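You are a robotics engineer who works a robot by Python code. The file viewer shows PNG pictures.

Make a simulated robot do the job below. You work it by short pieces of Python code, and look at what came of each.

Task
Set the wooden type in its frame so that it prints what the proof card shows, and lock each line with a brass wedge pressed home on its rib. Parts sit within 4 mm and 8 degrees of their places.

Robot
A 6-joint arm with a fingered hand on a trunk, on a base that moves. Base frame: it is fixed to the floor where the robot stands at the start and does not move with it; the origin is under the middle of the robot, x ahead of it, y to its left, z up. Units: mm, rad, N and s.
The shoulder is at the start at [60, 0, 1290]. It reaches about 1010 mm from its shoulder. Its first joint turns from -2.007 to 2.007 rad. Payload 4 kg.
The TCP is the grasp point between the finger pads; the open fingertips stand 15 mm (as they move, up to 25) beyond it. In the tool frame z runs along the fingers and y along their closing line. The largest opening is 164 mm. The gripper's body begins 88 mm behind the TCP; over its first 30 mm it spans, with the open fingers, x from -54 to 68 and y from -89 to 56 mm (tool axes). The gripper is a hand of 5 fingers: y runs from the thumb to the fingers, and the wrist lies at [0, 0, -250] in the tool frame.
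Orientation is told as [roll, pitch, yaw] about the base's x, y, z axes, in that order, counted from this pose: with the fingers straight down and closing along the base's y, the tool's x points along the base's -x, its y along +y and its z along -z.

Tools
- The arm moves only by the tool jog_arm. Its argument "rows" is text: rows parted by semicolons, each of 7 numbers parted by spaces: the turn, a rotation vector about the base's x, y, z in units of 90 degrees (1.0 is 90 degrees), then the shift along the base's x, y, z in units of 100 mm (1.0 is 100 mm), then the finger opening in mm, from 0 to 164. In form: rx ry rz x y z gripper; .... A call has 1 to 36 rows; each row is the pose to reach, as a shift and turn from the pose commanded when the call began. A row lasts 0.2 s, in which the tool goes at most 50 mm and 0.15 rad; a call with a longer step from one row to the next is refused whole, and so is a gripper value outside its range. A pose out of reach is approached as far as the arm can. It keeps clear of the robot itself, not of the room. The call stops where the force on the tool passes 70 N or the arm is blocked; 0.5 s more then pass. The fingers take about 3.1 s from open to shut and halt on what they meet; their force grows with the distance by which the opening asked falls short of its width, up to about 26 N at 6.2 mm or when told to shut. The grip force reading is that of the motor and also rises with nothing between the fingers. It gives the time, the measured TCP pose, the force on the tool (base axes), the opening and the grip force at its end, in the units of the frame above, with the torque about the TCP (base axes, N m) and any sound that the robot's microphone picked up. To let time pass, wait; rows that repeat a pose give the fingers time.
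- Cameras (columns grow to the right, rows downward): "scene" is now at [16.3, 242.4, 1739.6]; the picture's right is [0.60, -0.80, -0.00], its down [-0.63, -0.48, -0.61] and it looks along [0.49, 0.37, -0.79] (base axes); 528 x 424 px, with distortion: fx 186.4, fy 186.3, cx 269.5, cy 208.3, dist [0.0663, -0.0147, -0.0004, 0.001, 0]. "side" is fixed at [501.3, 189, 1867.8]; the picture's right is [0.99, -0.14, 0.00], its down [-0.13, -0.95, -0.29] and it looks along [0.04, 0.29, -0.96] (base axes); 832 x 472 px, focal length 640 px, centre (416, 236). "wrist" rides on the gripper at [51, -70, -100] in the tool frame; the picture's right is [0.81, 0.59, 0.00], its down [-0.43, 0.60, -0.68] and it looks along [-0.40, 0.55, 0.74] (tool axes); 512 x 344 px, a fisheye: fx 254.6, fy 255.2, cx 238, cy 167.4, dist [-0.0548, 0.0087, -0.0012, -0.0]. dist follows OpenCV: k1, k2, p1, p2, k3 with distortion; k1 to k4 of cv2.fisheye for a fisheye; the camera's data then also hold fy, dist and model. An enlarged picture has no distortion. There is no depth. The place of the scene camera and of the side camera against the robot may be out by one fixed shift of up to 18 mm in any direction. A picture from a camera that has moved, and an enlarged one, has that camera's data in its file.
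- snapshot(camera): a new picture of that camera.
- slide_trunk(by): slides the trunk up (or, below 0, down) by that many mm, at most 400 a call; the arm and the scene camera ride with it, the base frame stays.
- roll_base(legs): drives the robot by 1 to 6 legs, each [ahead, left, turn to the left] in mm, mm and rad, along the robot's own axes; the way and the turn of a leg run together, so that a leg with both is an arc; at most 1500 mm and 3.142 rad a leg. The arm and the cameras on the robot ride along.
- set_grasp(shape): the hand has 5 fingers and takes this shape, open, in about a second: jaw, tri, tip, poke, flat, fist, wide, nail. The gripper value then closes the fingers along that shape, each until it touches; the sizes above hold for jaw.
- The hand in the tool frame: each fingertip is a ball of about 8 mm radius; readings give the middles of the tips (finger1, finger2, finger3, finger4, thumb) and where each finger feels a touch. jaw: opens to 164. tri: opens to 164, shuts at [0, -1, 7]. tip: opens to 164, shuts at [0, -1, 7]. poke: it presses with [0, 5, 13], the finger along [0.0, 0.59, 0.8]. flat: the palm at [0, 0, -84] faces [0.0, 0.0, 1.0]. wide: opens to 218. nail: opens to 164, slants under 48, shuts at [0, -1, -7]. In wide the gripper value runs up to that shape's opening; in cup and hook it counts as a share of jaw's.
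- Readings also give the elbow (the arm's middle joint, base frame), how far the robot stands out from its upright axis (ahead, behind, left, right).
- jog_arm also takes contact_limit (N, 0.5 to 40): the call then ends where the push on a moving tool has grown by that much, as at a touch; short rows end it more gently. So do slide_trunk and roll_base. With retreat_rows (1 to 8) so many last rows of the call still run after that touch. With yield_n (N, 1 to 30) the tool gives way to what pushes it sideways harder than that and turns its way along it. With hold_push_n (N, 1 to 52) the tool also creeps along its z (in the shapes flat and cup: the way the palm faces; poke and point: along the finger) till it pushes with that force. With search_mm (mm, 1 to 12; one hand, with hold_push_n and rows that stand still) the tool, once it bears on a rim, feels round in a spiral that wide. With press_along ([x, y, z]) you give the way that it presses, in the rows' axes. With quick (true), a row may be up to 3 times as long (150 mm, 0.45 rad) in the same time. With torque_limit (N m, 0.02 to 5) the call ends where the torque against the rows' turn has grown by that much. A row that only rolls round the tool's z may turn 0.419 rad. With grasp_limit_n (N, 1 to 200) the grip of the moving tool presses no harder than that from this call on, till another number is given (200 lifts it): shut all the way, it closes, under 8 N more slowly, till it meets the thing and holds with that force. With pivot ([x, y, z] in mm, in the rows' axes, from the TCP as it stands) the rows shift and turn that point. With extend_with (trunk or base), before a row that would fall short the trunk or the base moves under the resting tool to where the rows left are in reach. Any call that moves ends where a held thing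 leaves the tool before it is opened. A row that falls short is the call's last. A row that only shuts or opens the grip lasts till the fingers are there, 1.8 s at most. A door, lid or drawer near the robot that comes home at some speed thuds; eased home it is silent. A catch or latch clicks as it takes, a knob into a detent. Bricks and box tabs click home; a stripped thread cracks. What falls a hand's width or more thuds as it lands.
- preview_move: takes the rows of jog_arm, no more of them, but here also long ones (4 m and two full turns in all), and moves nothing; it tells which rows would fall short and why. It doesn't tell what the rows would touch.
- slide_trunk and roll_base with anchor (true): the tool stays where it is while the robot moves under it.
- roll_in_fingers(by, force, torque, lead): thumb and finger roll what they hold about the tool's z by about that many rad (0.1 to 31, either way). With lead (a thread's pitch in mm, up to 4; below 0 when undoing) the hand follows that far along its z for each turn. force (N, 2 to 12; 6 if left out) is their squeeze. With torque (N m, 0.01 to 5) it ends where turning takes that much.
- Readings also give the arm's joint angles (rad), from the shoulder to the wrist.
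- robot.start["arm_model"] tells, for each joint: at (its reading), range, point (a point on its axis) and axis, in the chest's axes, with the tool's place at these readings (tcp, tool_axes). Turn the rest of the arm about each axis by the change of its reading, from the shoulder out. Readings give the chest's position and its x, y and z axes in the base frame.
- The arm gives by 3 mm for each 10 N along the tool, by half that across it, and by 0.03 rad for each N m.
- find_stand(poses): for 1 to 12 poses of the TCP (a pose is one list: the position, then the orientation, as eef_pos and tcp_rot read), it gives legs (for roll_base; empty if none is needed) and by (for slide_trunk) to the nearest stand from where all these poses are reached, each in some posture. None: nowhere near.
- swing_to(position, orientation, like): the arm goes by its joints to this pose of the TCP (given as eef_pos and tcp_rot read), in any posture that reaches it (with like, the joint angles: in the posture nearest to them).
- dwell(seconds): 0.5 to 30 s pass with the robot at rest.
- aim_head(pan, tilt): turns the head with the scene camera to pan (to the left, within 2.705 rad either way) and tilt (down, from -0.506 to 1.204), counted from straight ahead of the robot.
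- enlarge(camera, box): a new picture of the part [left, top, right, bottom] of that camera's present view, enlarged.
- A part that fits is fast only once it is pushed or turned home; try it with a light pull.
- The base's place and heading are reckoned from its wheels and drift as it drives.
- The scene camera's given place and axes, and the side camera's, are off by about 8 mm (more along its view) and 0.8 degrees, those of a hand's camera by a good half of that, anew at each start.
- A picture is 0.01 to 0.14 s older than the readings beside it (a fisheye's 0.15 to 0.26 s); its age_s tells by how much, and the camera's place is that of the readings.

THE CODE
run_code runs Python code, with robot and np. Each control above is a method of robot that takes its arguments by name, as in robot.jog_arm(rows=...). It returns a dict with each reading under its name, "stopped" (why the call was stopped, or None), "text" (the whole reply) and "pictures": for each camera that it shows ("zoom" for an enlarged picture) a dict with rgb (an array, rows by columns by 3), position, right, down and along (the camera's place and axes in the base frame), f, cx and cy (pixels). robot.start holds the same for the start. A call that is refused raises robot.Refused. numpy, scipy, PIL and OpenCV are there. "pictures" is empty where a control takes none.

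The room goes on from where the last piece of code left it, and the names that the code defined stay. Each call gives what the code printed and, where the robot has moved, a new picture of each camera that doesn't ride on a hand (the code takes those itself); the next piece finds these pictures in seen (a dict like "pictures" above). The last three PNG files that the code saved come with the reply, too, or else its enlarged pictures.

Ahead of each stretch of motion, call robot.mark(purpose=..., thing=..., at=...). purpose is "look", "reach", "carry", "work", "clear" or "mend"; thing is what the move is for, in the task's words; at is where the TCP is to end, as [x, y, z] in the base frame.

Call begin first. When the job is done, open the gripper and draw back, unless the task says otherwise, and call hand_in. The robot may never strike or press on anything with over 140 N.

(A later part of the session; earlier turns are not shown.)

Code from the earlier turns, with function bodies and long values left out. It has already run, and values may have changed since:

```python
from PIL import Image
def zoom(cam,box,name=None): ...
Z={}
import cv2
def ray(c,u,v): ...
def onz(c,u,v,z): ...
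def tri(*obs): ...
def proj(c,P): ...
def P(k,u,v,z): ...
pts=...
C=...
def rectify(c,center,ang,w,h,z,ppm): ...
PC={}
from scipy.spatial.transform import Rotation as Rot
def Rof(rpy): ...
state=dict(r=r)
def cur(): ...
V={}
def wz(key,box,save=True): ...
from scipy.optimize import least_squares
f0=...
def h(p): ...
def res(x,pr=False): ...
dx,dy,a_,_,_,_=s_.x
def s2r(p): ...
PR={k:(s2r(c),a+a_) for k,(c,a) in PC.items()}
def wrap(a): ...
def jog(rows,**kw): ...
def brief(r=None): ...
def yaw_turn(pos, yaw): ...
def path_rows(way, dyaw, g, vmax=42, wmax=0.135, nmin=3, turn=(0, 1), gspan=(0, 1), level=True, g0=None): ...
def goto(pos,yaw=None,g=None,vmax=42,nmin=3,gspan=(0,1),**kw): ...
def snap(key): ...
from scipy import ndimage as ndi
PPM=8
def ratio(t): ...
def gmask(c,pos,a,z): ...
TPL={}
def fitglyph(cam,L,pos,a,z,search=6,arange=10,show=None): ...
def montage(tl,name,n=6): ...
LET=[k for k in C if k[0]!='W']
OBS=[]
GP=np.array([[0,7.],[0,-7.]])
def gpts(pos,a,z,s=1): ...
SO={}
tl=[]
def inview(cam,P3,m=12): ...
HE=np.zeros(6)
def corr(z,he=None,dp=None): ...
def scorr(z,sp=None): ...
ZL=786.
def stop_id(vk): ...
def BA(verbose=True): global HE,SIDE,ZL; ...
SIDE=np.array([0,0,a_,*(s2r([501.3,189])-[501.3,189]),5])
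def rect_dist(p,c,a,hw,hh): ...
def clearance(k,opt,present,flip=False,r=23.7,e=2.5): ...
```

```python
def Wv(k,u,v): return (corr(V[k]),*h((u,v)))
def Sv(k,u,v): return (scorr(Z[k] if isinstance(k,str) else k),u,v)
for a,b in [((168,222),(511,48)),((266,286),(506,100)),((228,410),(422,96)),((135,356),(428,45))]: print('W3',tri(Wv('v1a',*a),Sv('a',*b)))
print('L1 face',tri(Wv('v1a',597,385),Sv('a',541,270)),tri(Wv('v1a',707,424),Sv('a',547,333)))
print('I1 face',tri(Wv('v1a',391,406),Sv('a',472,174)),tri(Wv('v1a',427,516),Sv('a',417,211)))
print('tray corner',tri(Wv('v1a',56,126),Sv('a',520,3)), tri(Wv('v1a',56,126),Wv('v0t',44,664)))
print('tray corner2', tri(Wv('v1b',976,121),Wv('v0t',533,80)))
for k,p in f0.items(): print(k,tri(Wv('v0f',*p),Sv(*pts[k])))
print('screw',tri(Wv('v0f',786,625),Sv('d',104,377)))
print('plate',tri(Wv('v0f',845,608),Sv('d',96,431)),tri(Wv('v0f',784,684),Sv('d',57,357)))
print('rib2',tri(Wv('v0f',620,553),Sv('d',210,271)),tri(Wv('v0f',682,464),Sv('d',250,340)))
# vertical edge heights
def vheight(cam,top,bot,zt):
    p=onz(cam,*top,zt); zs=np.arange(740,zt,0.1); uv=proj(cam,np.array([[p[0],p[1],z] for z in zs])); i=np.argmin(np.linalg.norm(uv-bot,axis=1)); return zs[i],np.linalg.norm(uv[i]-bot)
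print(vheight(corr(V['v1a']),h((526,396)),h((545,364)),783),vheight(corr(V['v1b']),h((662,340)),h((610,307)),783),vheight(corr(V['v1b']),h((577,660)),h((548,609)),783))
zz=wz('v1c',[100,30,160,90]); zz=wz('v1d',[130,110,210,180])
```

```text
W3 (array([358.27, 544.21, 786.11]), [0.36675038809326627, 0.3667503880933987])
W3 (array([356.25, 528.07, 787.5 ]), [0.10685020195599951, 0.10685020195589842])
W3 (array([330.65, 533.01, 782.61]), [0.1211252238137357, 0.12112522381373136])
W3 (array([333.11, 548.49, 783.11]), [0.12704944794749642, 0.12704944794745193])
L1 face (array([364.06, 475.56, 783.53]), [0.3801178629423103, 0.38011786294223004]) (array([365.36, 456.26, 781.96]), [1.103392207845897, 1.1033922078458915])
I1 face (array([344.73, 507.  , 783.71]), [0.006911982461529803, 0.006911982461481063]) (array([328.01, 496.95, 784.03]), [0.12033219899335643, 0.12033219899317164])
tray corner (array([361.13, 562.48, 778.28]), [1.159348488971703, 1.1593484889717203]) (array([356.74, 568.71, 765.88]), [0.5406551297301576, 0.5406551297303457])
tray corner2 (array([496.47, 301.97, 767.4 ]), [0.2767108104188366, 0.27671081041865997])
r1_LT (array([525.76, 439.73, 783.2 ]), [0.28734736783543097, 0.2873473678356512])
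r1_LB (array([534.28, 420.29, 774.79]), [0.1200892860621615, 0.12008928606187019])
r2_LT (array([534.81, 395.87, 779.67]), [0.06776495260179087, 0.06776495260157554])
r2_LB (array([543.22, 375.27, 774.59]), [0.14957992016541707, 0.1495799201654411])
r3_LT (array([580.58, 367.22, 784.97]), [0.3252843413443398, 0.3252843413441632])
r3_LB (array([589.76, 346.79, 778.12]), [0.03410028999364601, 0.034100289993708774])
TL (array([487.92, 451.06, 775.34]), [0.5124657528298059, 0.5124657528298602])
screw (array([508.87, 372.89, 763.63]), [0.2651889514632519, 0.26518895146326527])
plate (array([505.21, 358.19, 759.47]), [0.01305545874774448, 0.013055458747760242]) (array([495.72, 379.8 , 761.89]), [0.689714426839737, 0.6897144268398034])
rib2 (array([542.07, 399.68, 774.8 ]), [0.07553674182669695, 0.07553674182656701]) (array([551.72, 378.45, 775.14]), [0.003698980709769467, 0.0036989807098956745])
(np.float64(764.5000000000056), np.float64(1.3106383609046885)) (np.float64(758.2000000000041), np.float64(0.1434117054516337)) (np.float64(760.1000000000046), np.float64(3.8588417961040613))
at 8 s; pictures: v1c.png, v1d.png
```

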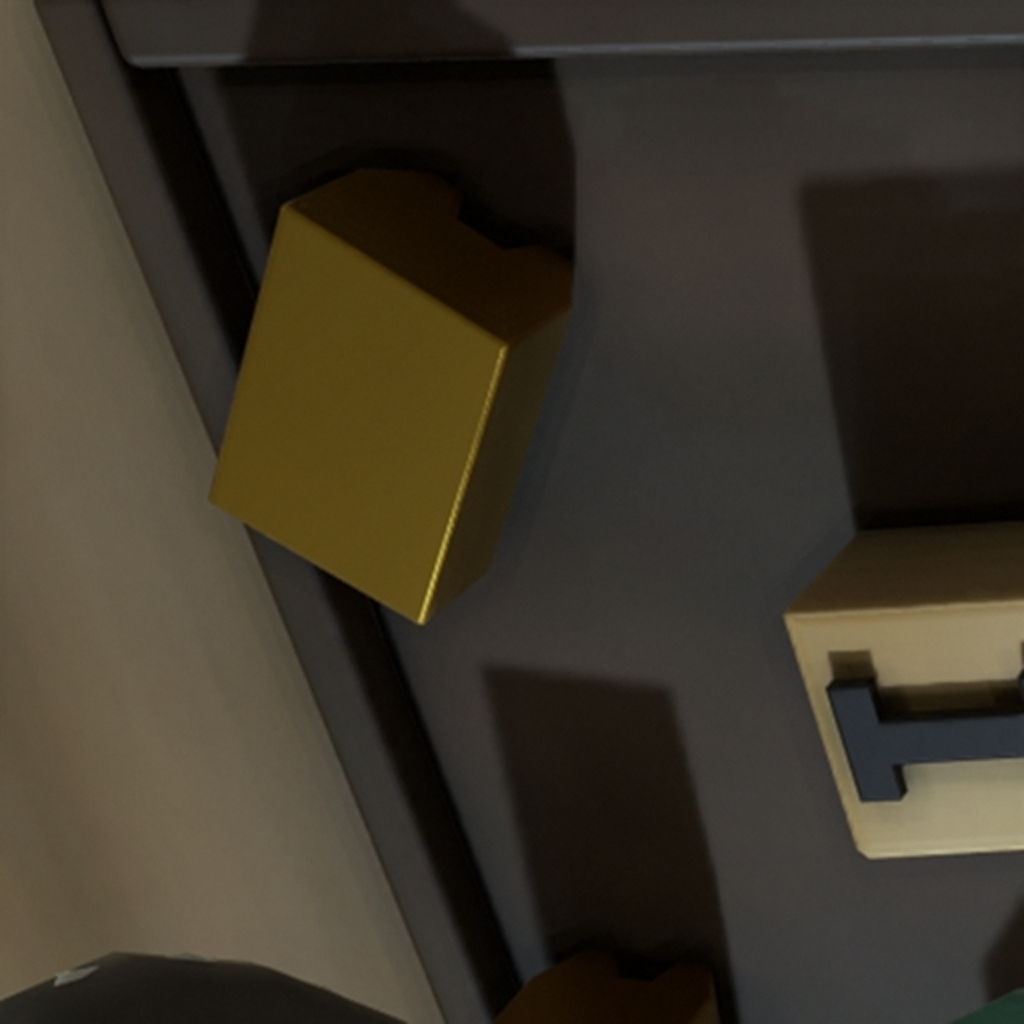

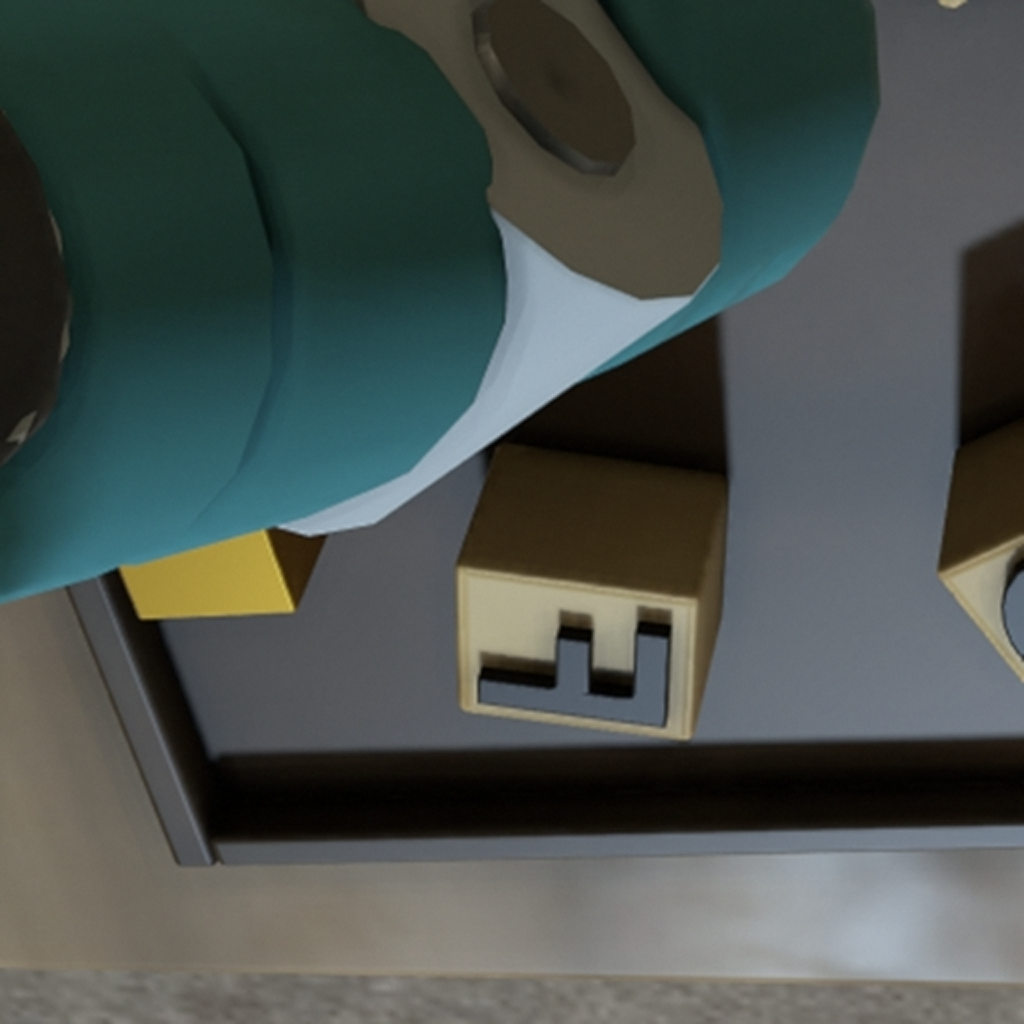

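```python
cF,aF=PR['F']; psi=aF+np.pi+np.radians(18)
hc=cF+5.9*np.array([np.cos(aF),np.sin(aF)])
robot.mark(purpose='reach',thing='type F',at=[*hc,786])
brief(goto([*hc,826],psi,g=28,vmax=35,gspan=(0,0.4)))
z=snap('v2')
def tool2w(p,z=None):
    t,R=cur() if z is None else (z['tcp'],z['R']); return t+np.array(p)@R.T
def wbox(key,P3,size,save=True):
    uv=proj(corr(V[state['snap']]),P3)[0]; uv=np.clip(uv,size/2,[512-size/2,344-size/2]); return wz(key,[uv[0]-size/2,uv[1]-size/2,uv[0]+size/2,uv[1]+size/2],save)
state['snap']='v2'
wbox('v2t',tool2w([0,0,7]),110); wbox('v2p',[*cF,785],110);
```

```text
t 10.6 pos [242.0, 437.9, 828.0] rot [-0.002, 0.001, 2.165] yawdeg 124.05 F [0.0, 0.2, -0.1] w 29.1 gf 0.0 J6 -1.58 stop None
    fingertips: [[107.5, -34.8, -6.0], [13.0, 17.3, 5.7], [-13.1, 17.9, 7.8], [-107.5, -35.1, -6.0], [0.0, -22.3, 6.0]] | joints allow a turn about the tool's z of: [4.538, -1.396]
at 11 s; pictures: scene, side, v2.png, v2t.png, v2p.png
```

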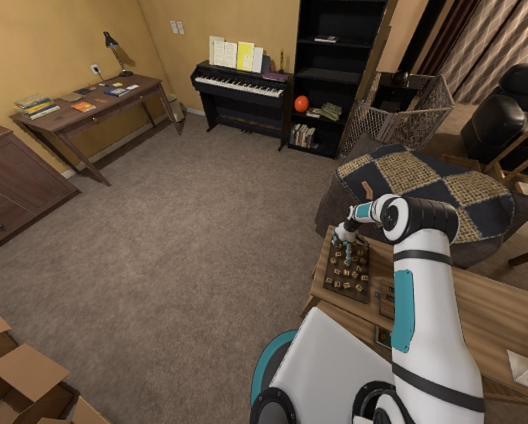

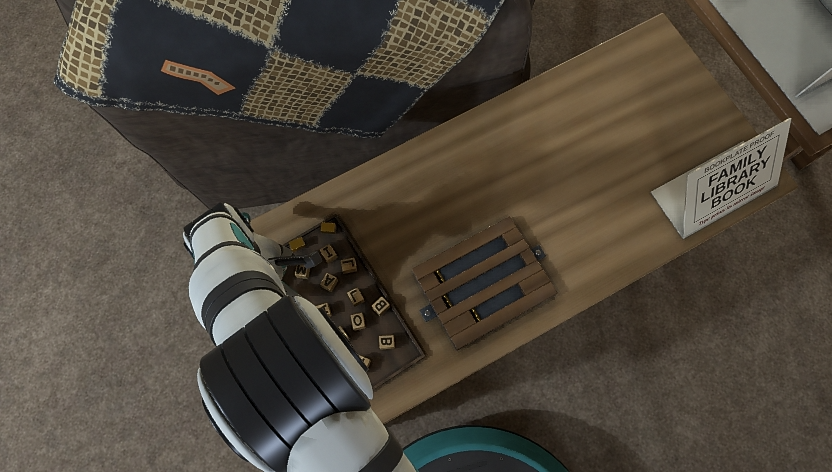

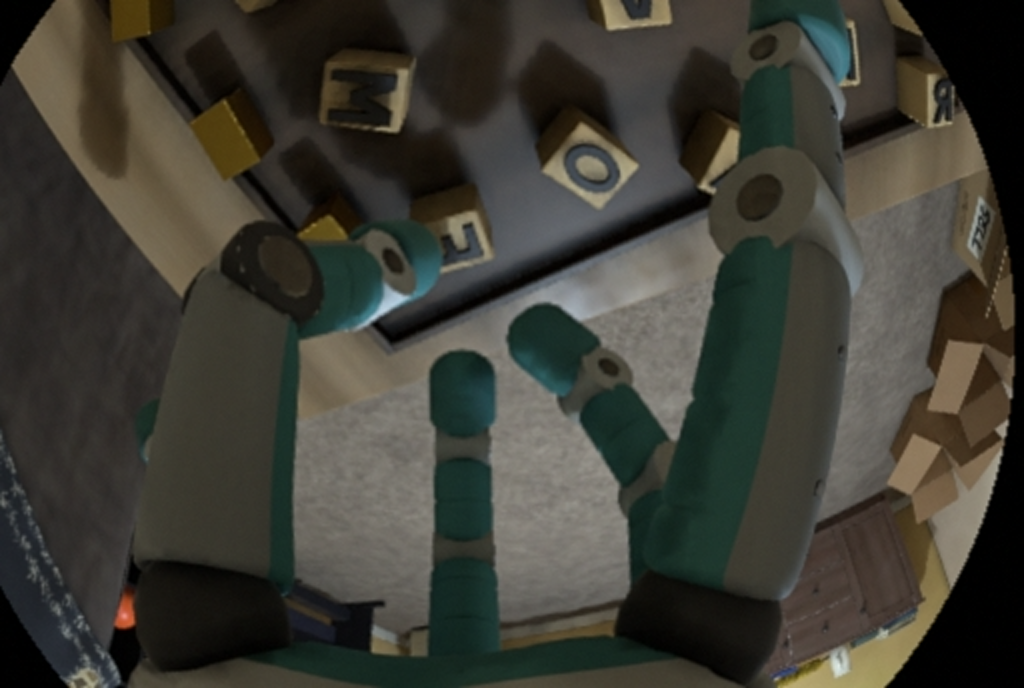

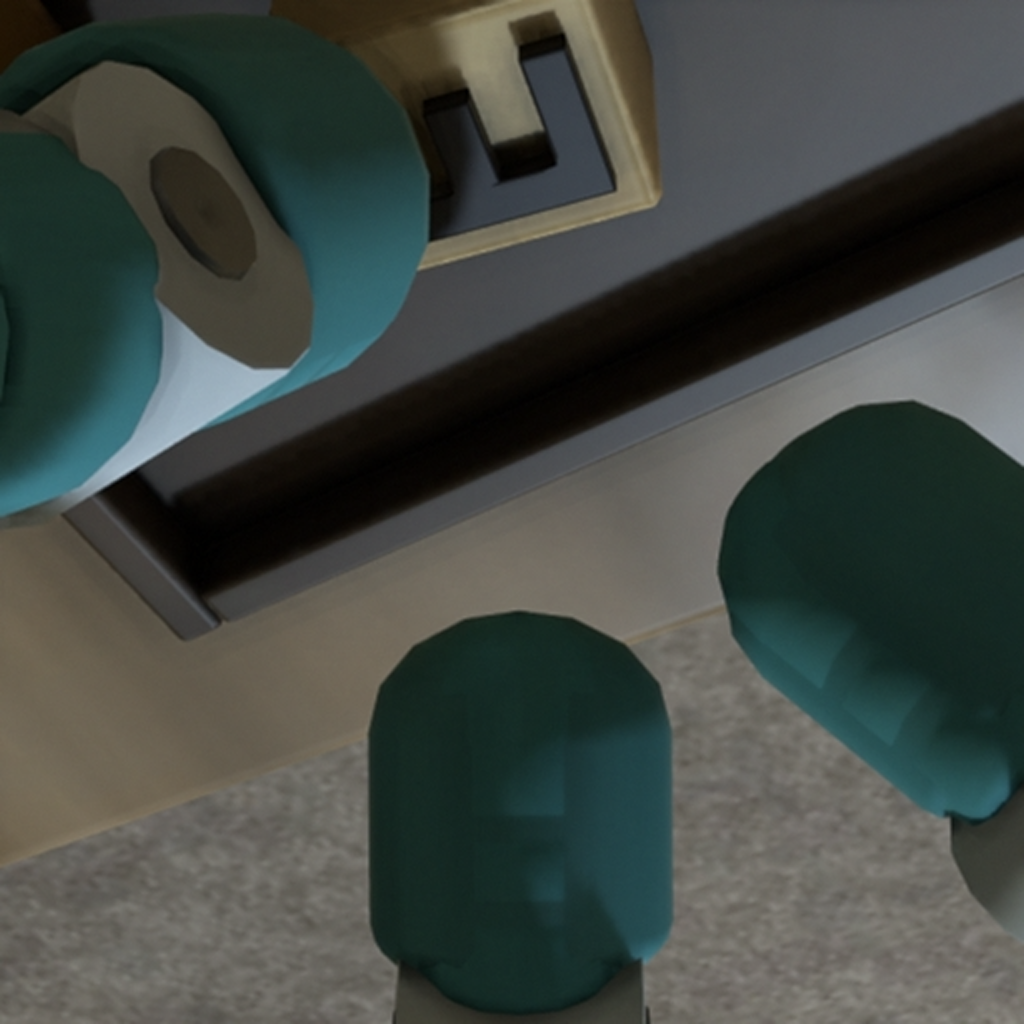

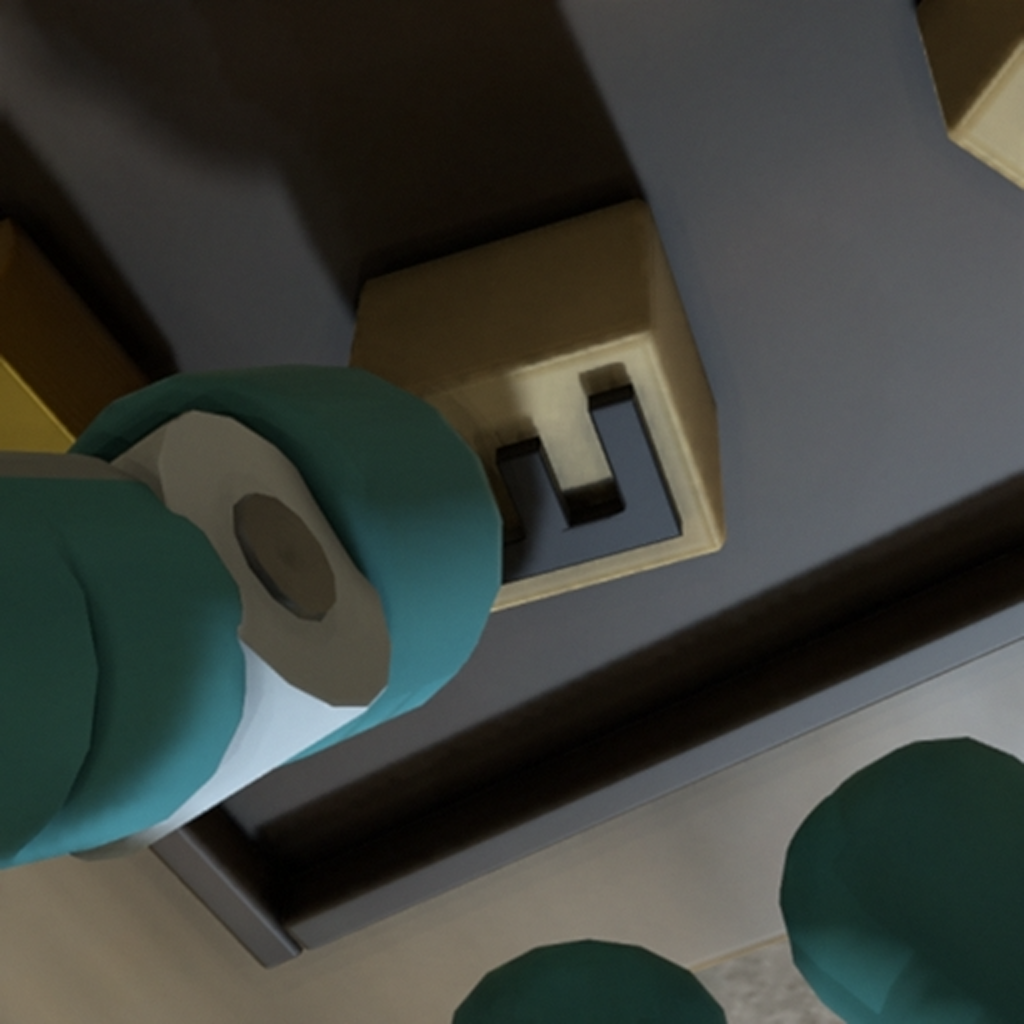

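```python
def observe(vk,ks,search=4,arange=0,add=True,tl=None,z=None):
    out={}
    for k in ks:
        cam=corr(V[vk]); zz=ZL if z is None else z
        p,a,s1,q=fitglyph(cam,k[0],*PR[k],zz,search=search,arange=arange,show=tl)
        print(vk,k,p-PR[k][0],round(np.degrees(a-PR[k][1]),1),round(s1,3),round(q,2)); out[k]=(p,a,s1,q)
        if q>0.8 and add: OBS.append((vk,k,proj(cam,gpts(p,a,zz,s1))))
    return out
tl=[]
wbox('v2m',[*PR['M'][0],785],86,False); wbox('v2o',[*PR['O1'][0],785],86,False)
observe('v2m',['M'],tl=tl); observe('v2o',['O1'],tl=tl)
o=BA()
tips=np.array(V['v2']['tips'])
cam=corr(V['v2t']); im=cv2.resize(cam['rgb'],None,fx=2,fy=2,interpolation=cv2.INTER_CUBIC)
for i in (1,2,4):
    c3=tool2w(tips[i]); d=c3-cam['position']; d/=np.linalg.norm(d); e1=np.cross(d,[0,0,1]); e1/=np.linalg.norm(e1); e2=np.cross(d,e1)
    for rad,col in ((8,(255,0,0)),(9.5,(255,255,0))):
        t=np.linspace(0,2*np.pi,60); uv=proj(cam,c3+rad*(np.cos(t)[:,None]*e1+np.sin(t)[:,None]*e2))*2+.5
        cv2.polylines(im,[uv.round().astype(np.int32)],True,col,1)
Image.fromarray(im).save('tips.png'); montage(tl,'fits.png',2)
```

```text
v2m M [ 4.77 -0.43] -0.1 1.058 0.81
v2o O1 [ 4.05 -1.41] 0.5 1.037 0.89
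HE [ 0.89 16.18 -3.59  4.85 -0.91 -0.61] sd [2.16 2.62 2.76 0.94 0.96 4.87]
SIDE [  1.03   1.45  55.45 -27.83 -12.71  -5.83]
ZL 789.353569351925 sd 4.946460204552678 xy sd [0.88 0.93] rms 0.4551617642282757
stops [[0.09, 0.15, 0.16, -0.68, 0.06, -0.05], [-0.45, -0.02, -0.79, 0.26, 0.05, 0.22], [-0.01, -0.48, 0.66, 0.26, -0.11, -0.16]]
at 11 s; pictures: tips.png, fits.png
```

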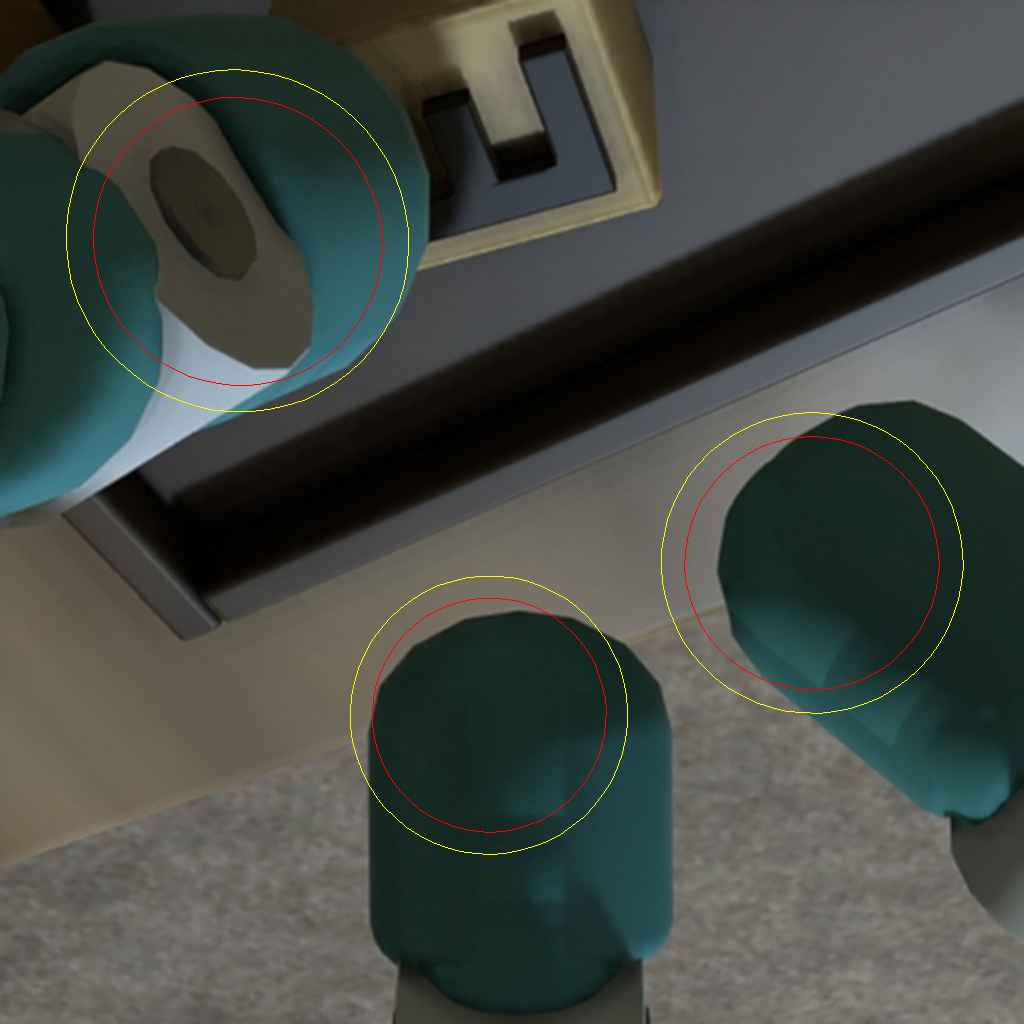

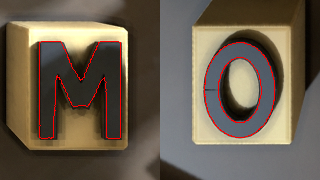

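```python
wz('v2f',[190,250,274,334]);
def extra_res(he):
    out=[]; z=V['v2t']; cam=corr(z,he); n=np.array([0.809,0.588,0]); t3=np.array(V['v2']['tips'][2]); 
    def tray(cam,z,uv):
        o,d=ray(cam,*uv); return (o-z['tcp'])@z['R'],d@z['R']
    o,d=tray(cam,z,h((521,800))); out.append(((o+d*150)@n)/0.3)
    o,d=tray(cam,z,h((521,611))); v=t3-o; out.append((np.linalg.norm(v-(v@d)*d)-8)/0.8)
    o,d=tray(corr(V['v2'],he),V['v2'],h((464,620))); out.append(((o+d*135)@n)/0.6)
    return np.array(out)
import inspect
def BA(verbose=True,sdp=(0.001,0.35)):
    global HE,SIDE,ZL
    stops=sorted({stop_id(o[0]) for o in OBS}); n=len(LET)
    def unpack(x): return x[:6]*[1e-3,1e-3,1e-3,1,1,1],x[6:12]*[1e-3,1e-3,1e-3,1,1,1],x[12],x[13:13+3*n].reshape(n,3),x[13+3*n:].reshape(-1,6)*[1e-3,1e-3,1e-3,1,1,1]
    def rs(x):
        he,sp,zl,pp,dps=unpack(x); out=[extra_res(he),he[:3]/0.008,he[3:]/4,sp[:2]/0.012,[sp[5]/15]]; cams={}
        for d in dps: out+= [d[:3]/sdp[0],d[3:]/sdp[1]]
        for i,k in enumerate(LET):
            cam,uv=SO[k]; out.append((proj(scorr(cam,sp),gpts(pp[i,:2],pp[i,2],zl))-uv).ravel()/0.7)
        for vk,k,uv in OBS:
            if vk not in cams: cams[vk]=corr(V[vk],he,dps[stops.index(stop_id(vk))])
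            i=LET.index(k); cam=cams[vk]; G=gpts(pp[i,:2],pp[i,2],zl); dist=(G[0]-cam['position'])@cam['along']
            e=(proj(cam,G)-uv)*dist/cam['f']; sg=0.1+dist*0.0008
            out+= [e.mean(0)/sg,(e[0]-e[1])/(sg*2)]
        return np.concatenate(out)
    x0=np.concatenate([HE*[1e3,1e3,1e3,1,1,1],SIDE*[1e3,1e3,1e3,1,1,1],[ZL],np.array([[*PR[k][0],PR[k][1]] for k in LET]).ravel(),np.zeros(6*len(stops))])
    o=least_squares(rs,x0,loss='soft_l1',f_scale=2); HE,SIDE,ZL,pp,dps=unpack(o.x)
    cov=np.linalg.inv(o.jac.T@o.jac); sdv=np.sqrt(np.diag(cov))
    for i,k in enumerate(LET): PR[k]=(pp[i,:2].copy(),pp[i,2])
    for k in ('W1','W2','W3'):
        im,q=C[k]; Q=np.array([onz(scorr(Z[im]),*p,ZL-1.5)[:2] for p in q]); PR[k]=(Q.mean(0),PC[k][1]+SIDE[2])
    if verbose:
        print('HE',o.x[:6],'sd',sdv[:6]); print('SIDE',o.x[6:12]); print('ZL',ZL,'sd',sdv[12],'xy sd',sdv[13:15],'rms',np.sqrt(np.mean(o.fun**2)),'finger',o.fun[:3])
        print('stops',[(s,(d*[1e3,1e3,1e3,1,1,1]).round(2).tolist()) for s,d in zip(stops,dps)])
    return o
print(extra_res(HE))
o=BA(); print(PR['F'])
o=BA(sdp=(0.002,1.0)); print(PR['F'])
def boxdraw(im,cam,c,a,zt,hw=10,hh=12,H=24,col=(0,255,0),s=2):
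    ex=np.array([np.sin(a),-np.cos(a),0]); ey=np.array([np.cos(a),np.sin(a),0]); T=np.array([[c[0],c[1],zt]])+np.array([sx*hw*ex+sy*hh*ey for sx,sy in((1,1),(1,-1),(-1,-1),(-1,1))]); B=T-[0,0,H]
    ut=proj(cam,T)*s+(s-1)/2; ub=proj(cam,B)*s+(s-1)/2
    cv2.polylines(im,[(ut*16).round().astype(np.int32)],True,col,1,cv2.LINE_AA,4); cv2.polylines(im,[(ub*16).round().astype(np.int32)],True,(0,160,255),1,cv2.LINE_AA,4)
    for p,q in zip(ut,ub): cv2.line(im,tuple((p*16).round().astype(int)),tuple((q*16).round().astype(int)),(0,160,255),1,cv2.LINE_AA,4)
def big(cam,gain=1.3): return np.clip(cv2.resize(cam['rgb'],None,fx=2,fy=2,interpolation=cv2.INTER_CUBIC)*gain,0,255).astype(np.uint8)
for vk,k in (('v2p','F'),('v2o','O1')):
    cam=corr(V[vk]); im=big(cam); boxdraw(im,cam,*PR[k],ZL-1.5); Image.fromarray(im).save('ov_'+vk+'.png')
```

```text
[ 7.31 -0.77  3.45]
HE [-0.54 18.1  -2.31  3.38 -2.44  0.31] sd [2.12 2.71 2.7  0.68 0.73 1.33]
SIDE [  0.    -1.74  53.47 -31.39 -11.04  -3.48]
ZL 787.8617493879236 sd 1.4529178538615106 xy sd [0.91 0.56] rms 0.5163076621556288 finger [ 0.66 -0.06 -0.17]
stops [((np.float64(242.0), np.float64(437.9), np.float64(828.0)), [0.08, 0.19, 0.14, -1.02, 0.03, -0.08]), ((np.float64(361.5), np.float64(419.7), np.float64(913.0)), [-0.19, -0.26, -0.67, 0.81, 0.08, 0.12]), ((np.float64(511.6), np.float64(380.6), np.float64(988.2)), [-0.01, -0.13, 0.58, 0.05, -0.11, -0.04])]
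(array([244.47, 441.26]), np.float64(-1.2965569574440774))
HE [-1.4  13.41 -3.71  3.77 -2.98  0.46] sd [2.75 3.1  4.94 1.25 1.35 1.91]
SIDE [ -2.39   3.69  55.96 -24.96  -8.9    2.18]
ZL 787.0155865797906 sd 2.1207201381225373 xy sd [1.89 0.82] rms 0.4049743026428346 finger [ 0.09 -0.03 -0.07]
stops [((np.float64(242.0), np.float64(437.9), np.float64(828.0)), [0.21, 0.28, 0.51, -2.41, 0.16, -0.65]), ((np.float64(361.5), np.float64(419.7), np.float64(913.0)), [-0.4, -0.3, -1.28, 1.17, 0.4, 0.56]), ((np.float64(511.6), np.float64(380.6), np.float64(988.2)), [-0.43, -0.23, 0.95, 0.55, -0.57, 0.08])]
(array([242.93, 441.82]), np.float64(-1.2944658091879255))
at 11 s; pictures: v2f.png, ov_v2p.png, ov_v2o.png
```

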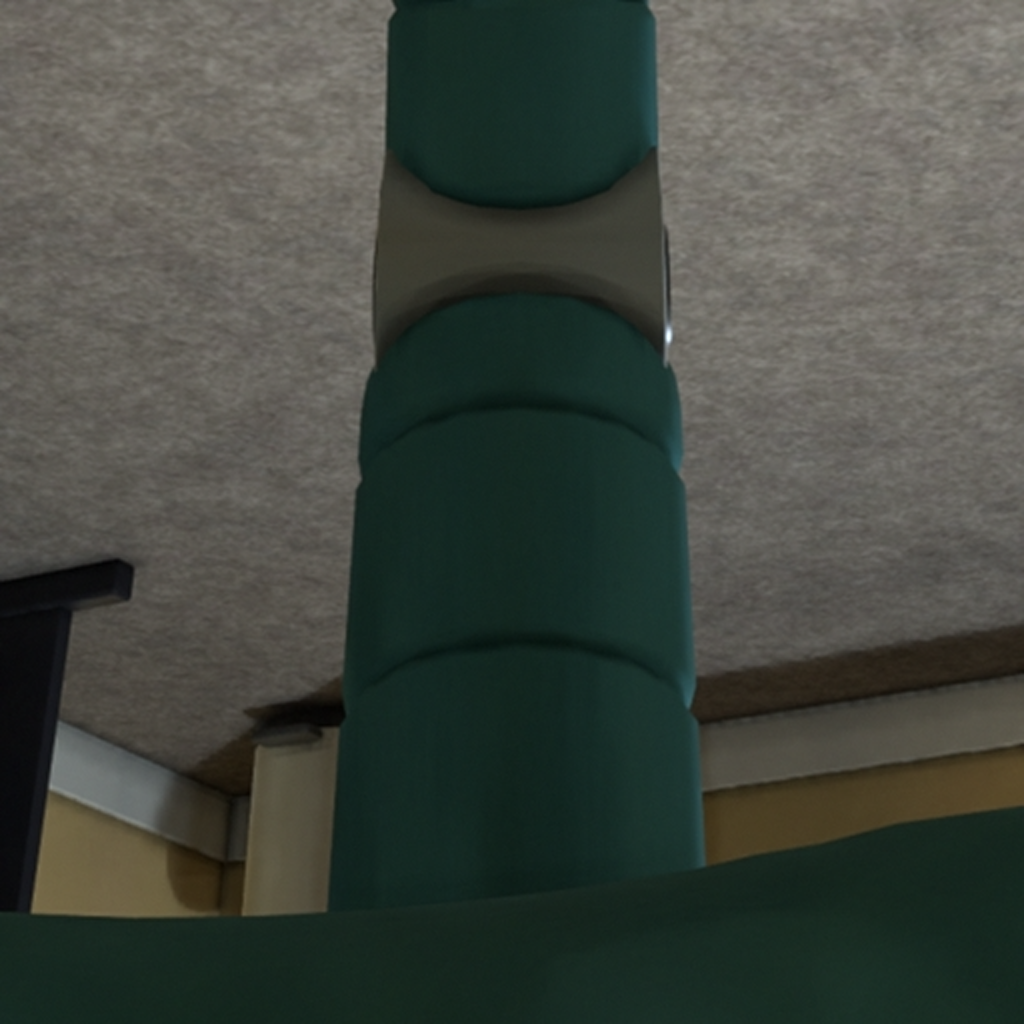

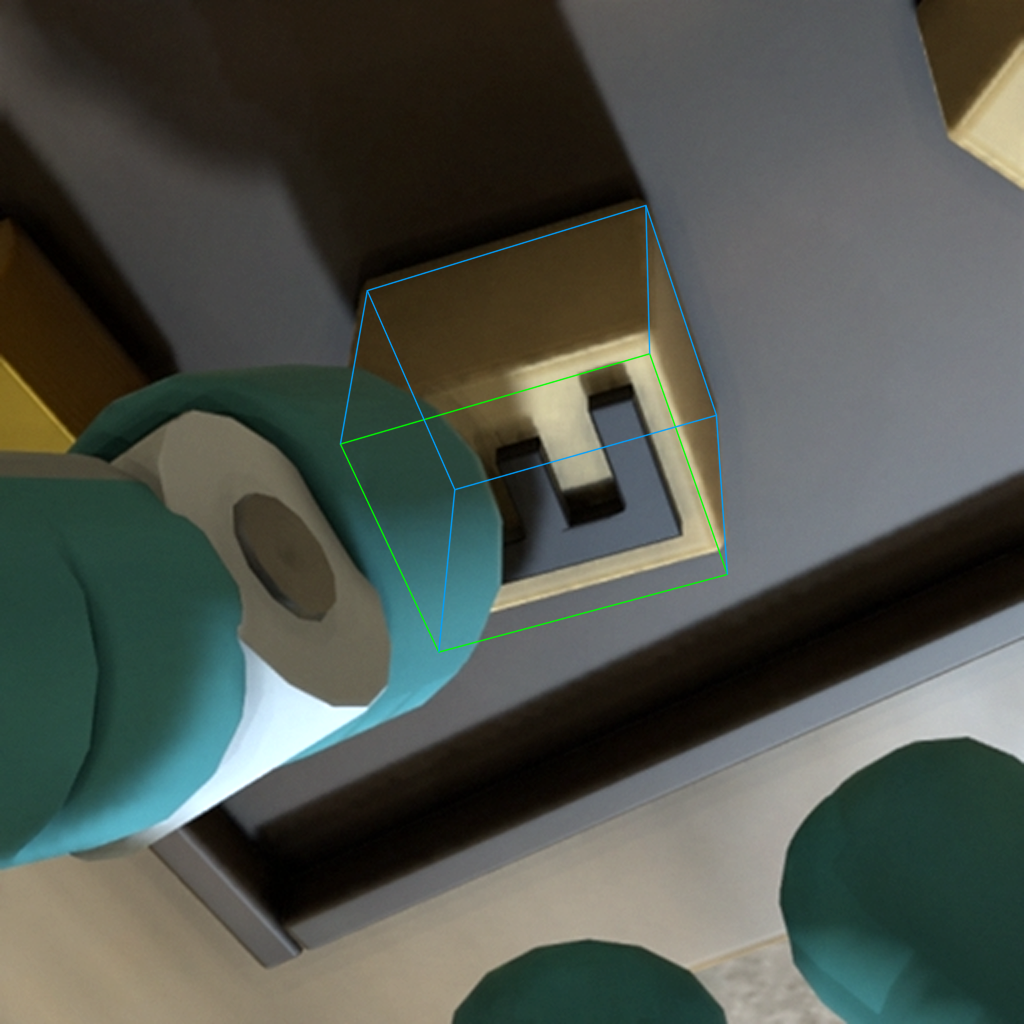

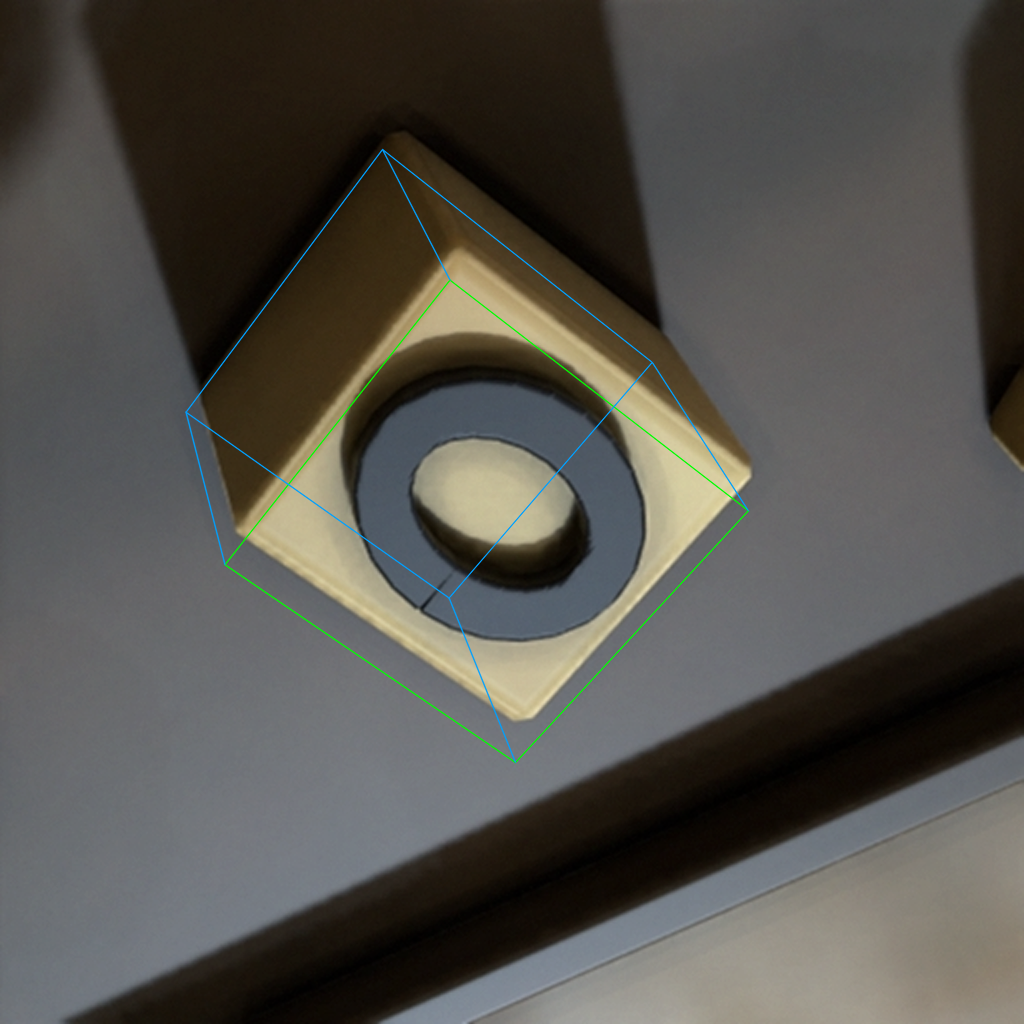

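```python
def fingermask(rgb):
    t=cv2.GaussianBlur(rgb,(0,0),1.2).astype(np.float32)
    m=(t[...,1]>t[...,0]*1.35+3)&(t[...,1]>0.85*t[...,2]); m=ndi.binary_opening(m,iterations=2)
    lab,n=ndi.label(m); out=np.zeros(m.shape,np.uint8)
    for i in range(1,n+1):
        ys,xs=np.nonzero(lab==i)
        if len(xs)>300: cv2.fillConvexPoly(out,cv2.convexHull(np.stack([xs,ys],1).astype(np.int32)),1)
    return ndi.binary_dilation(out,iterations=3)
def fitg(cam,L,pos,a,z,search=4,show=None,free_scale=False,tilt=None):
    T=TPL[L]; Tb=cv2.GaussianBlur(T,(0,0),1.5); msk=ndi.binary_dilation(T>0.5,iterations=10)
    pos=np.array(pos[:2],float); S=int(search)+3
    fm=fingermask(cam['rgb']); cm=dict(cam); cm['rgb']=(~fm).astype(np.float32)
    for it in range(2):
        t=rectify(cam,pos,a-np.pi/2,24+2*S,28+2*S,z,PPM); f=np.clip(ratio(cv2.GaussianBlur(t,(0,0),1.2)),0.3,1.4); ok=rectify(cm,pos,a-np.pi/2,24+2*S,28+2*S,z,PPM)
        ys,xs=np.nonzero(msk[::2,::2]); ys*=2; xs*=2; tv=Tb[ys,xs]; X=(xs+.5)/PPM-12; Y=14-(ys+.5)/PPM
        def samp(img,p):
            s=1+(p[3]/10 if free_scale else 0)+GS; c_,s2=np.cos(p[2]/10)*s,np.sin(p[2]/10)*s; x=c_*X-s2*Y+p[0]; y=s2*X+c_*Y+p[1]
            return ndi.map_coordinates(img,[(14+S-y)*PPM-.5,(x+12+S)*PPM-.5],order=1,mode='nearest')
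        def ncc(p):
            w=samp(ok,p)>0.9
            if w.mean()<0.3: return -1
            return np.corrcoef(samp(f,p)[w],tv[w])[0,1]
        p=np.zeros(4)
        if it==0 and search>0:
            g=np.arange(-search,search+.01,0.8); p=max((np.array([x,y,0,0]) for x in g for y in g),key=ncc)
        w=samp(ok,p)>0.9
        def rs(p):
            v=samp(f,p)[w]; t_=tv[w]; return np.append((v-v.mean())/(v.std()+1e-6)-(t_-t_.mean())/t_.std(),0 if free_scale else p[3])
        p=least_squares(rs,p,jac='3-point',loss='soft_l1',f_scale=0.7).x; q=ncc(p)
        pos=pos+p[0]*np.array([np.sin(a),-np.cos(a)])+p[1]*np.array([np.cos(a),np.sin(a)]); a=a+p[2]/10
    s=1+GS+(p[3]/10 if free_scale else 0)
    if show is not None:
        t=np.clip(rectify(cam,pos,a-np.pi/2,32,36,z,8)*1.4,0,255).astype(np.uint8)
        cs,_=cv2.findContours((T>0.5).astype(np.uint8),cv2.RETR_LIST,cv2.CHAIN_APPROX_NONE)
        for cc in cs: cv2.polylines(t,[((cc[:,0]+.5-[96,112])*s+[127.5,143.5]).round().astype(np.int32)],True,(255,0,0),1)
        show.append(t)
    return pos,a,s,q,w.mean()
GS=0.015
tl=[]
for z in (784,787,790):
    rr={k:fitg(corr(V[vk]),k[0],*PR[k],z,search=5,show=tl if z==787 else None,free_scale=True) for vk,k in (('v2m','M'),('v2o','O1'),('v2p','F'))}
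    print(z,{k:(v[0].round(2).tolist(),round(np.degrees(v[1]),1),round(v[2],3),round(v[3],2)) for k,v in rr.items()})
    print([round(np.linalg.norm(rr[a][0]-rr[b][0])/np.linalg.norm(PR[a][0]-PR[b][0]),4) for a,b in (('M','O1'),('M','F'),('F','O1'))])
print({k:(PR[k][0],np.degrees(PR[k][1])) for k in ('M','O1','F')})
montage(tl,'fits.png',3)
```

```text
784 {'M': ([297.13, 464.82], np.float64(-103.3), np.float64(1.063), np.float64(0.81)), 'O1': ([270.95, 396.34], np.float64(55.4), np.float64(1.046), np.float64(0.89)), 'F': ([242.43, 441.44], np.float64(-71.9), np.float64(0.996), np.float64(0.8))}
[np.float64(1.0283), np.float64(1.0407), np.float64(1.0251)]
787 {'M': ([297.9, 464.16], np.float64(-103.2), np.float64(1.04), np.float64(0.81)), 'O1': ([272.28, 397.08], np.float64(54.5), np.float64(1.024), np.float64(0.89)), 'F': ([244.33, 441.31], np.float64(-71.7), np.float64(0.98), np.float64(0.8))}
[np.float64(1.0072), np.float64(1.0189), np.float64(1.005)]
790 {'M': ([298.66, 463.47], np.float64(-103.3), np.float64(1.017), np.float64(0.81)), 'O1': ([273.6, 397.86], np.float64(54.5), np.float64(1.003), np.float64(0.89)), 'F': ([246.27, 441.08], np.float64(-72.3), np.float64(0.956), np.float64(0.8))}
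[np.float64(0.9853), np.float64(0.9969), np.float64(0.9825)]
{'M': (array([295.54, 464.16]), np.float64(-103.42318334460438)), 'O1': (array([270.24, 397.51]), np.float64(54.308211833150466)), 'F': (array([242.93, 441.82]), np.float64(-74.16742759045508))}
at 11 s; pictures: fits.png
```

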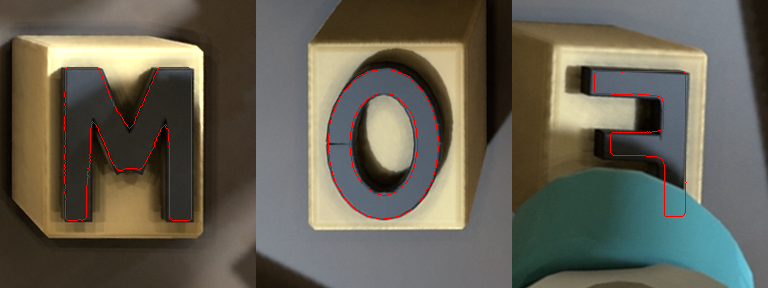

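```python
def Rz(y): return Rof([0,0,y])
cF=np.array([245.2,441.3]); aF=np.radians(-74.0); psi=aF+np.pi+np.radians(18)
tg=np.array([*cF,788.5])-Rz(psi)@np.array([-5.6,-1.85,0])
robot.mark(purpose='reach',thing='type F',at=tg.tolist())
def descend(tg,yaw,g=None,lim=4,frac=0.5,vmax=8,**kw):
    p0,_=cur(); tg=np.array(tg,float); d=wrap(yaw-state['r']['tcp_rot'][2]); g=state['g'] if g is None else g
    def way(s):
        u=min(1,s/frac); u=u*(2-u); return np.array([*(p0[:2]+(tg[:2]-p0[:2])*u),p0[2]+(tg[2]-p0[2])*s])
    if lim: kw['contact_limit']=lim
    return jog(path_rows(way,d,g,vmax=vmax,turn=(0,frac)),**kw)
brief(descend(tg,psi)); print(tg)
snap('v3'); state['snap']='v3'; wbox('v3p',[*cF,785],110);
tl=[]; print(fitg(corr(V['v3p']),'F',cF,aF,788,search=3,show=tl)); montage(tl,'fits.png',1)
```

```text
t 12.8 pos [249.8, 434.9, 784.0] rot [-0.002, 0.001, 2.165] yawdeg 124.05 F [-0.4, -0.2, -0.4] w 29.1 gf 0.0 J6 -1.585 stop None
    fingertips: [[107.5, -34.8, -6.0], [13.0, 17.3, 5.7], [-13.1, 17.9, 7.8], [-107.5, -35.1, -6.0], [0.0, -22.3, 6.0]] | joints allow a turn about the tool's z of: [4.538, -1.396]
[246.8  435.62 788.5 ]
(array([245.81, 441.9 ]), np.float64(-1.288093520604599), 1.015, np.float64(0.7429670578073712), np.float64(0.9576409253828608))
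at 13 s; pictures: scene, side, v3.png, v3p.png, fits.png
```

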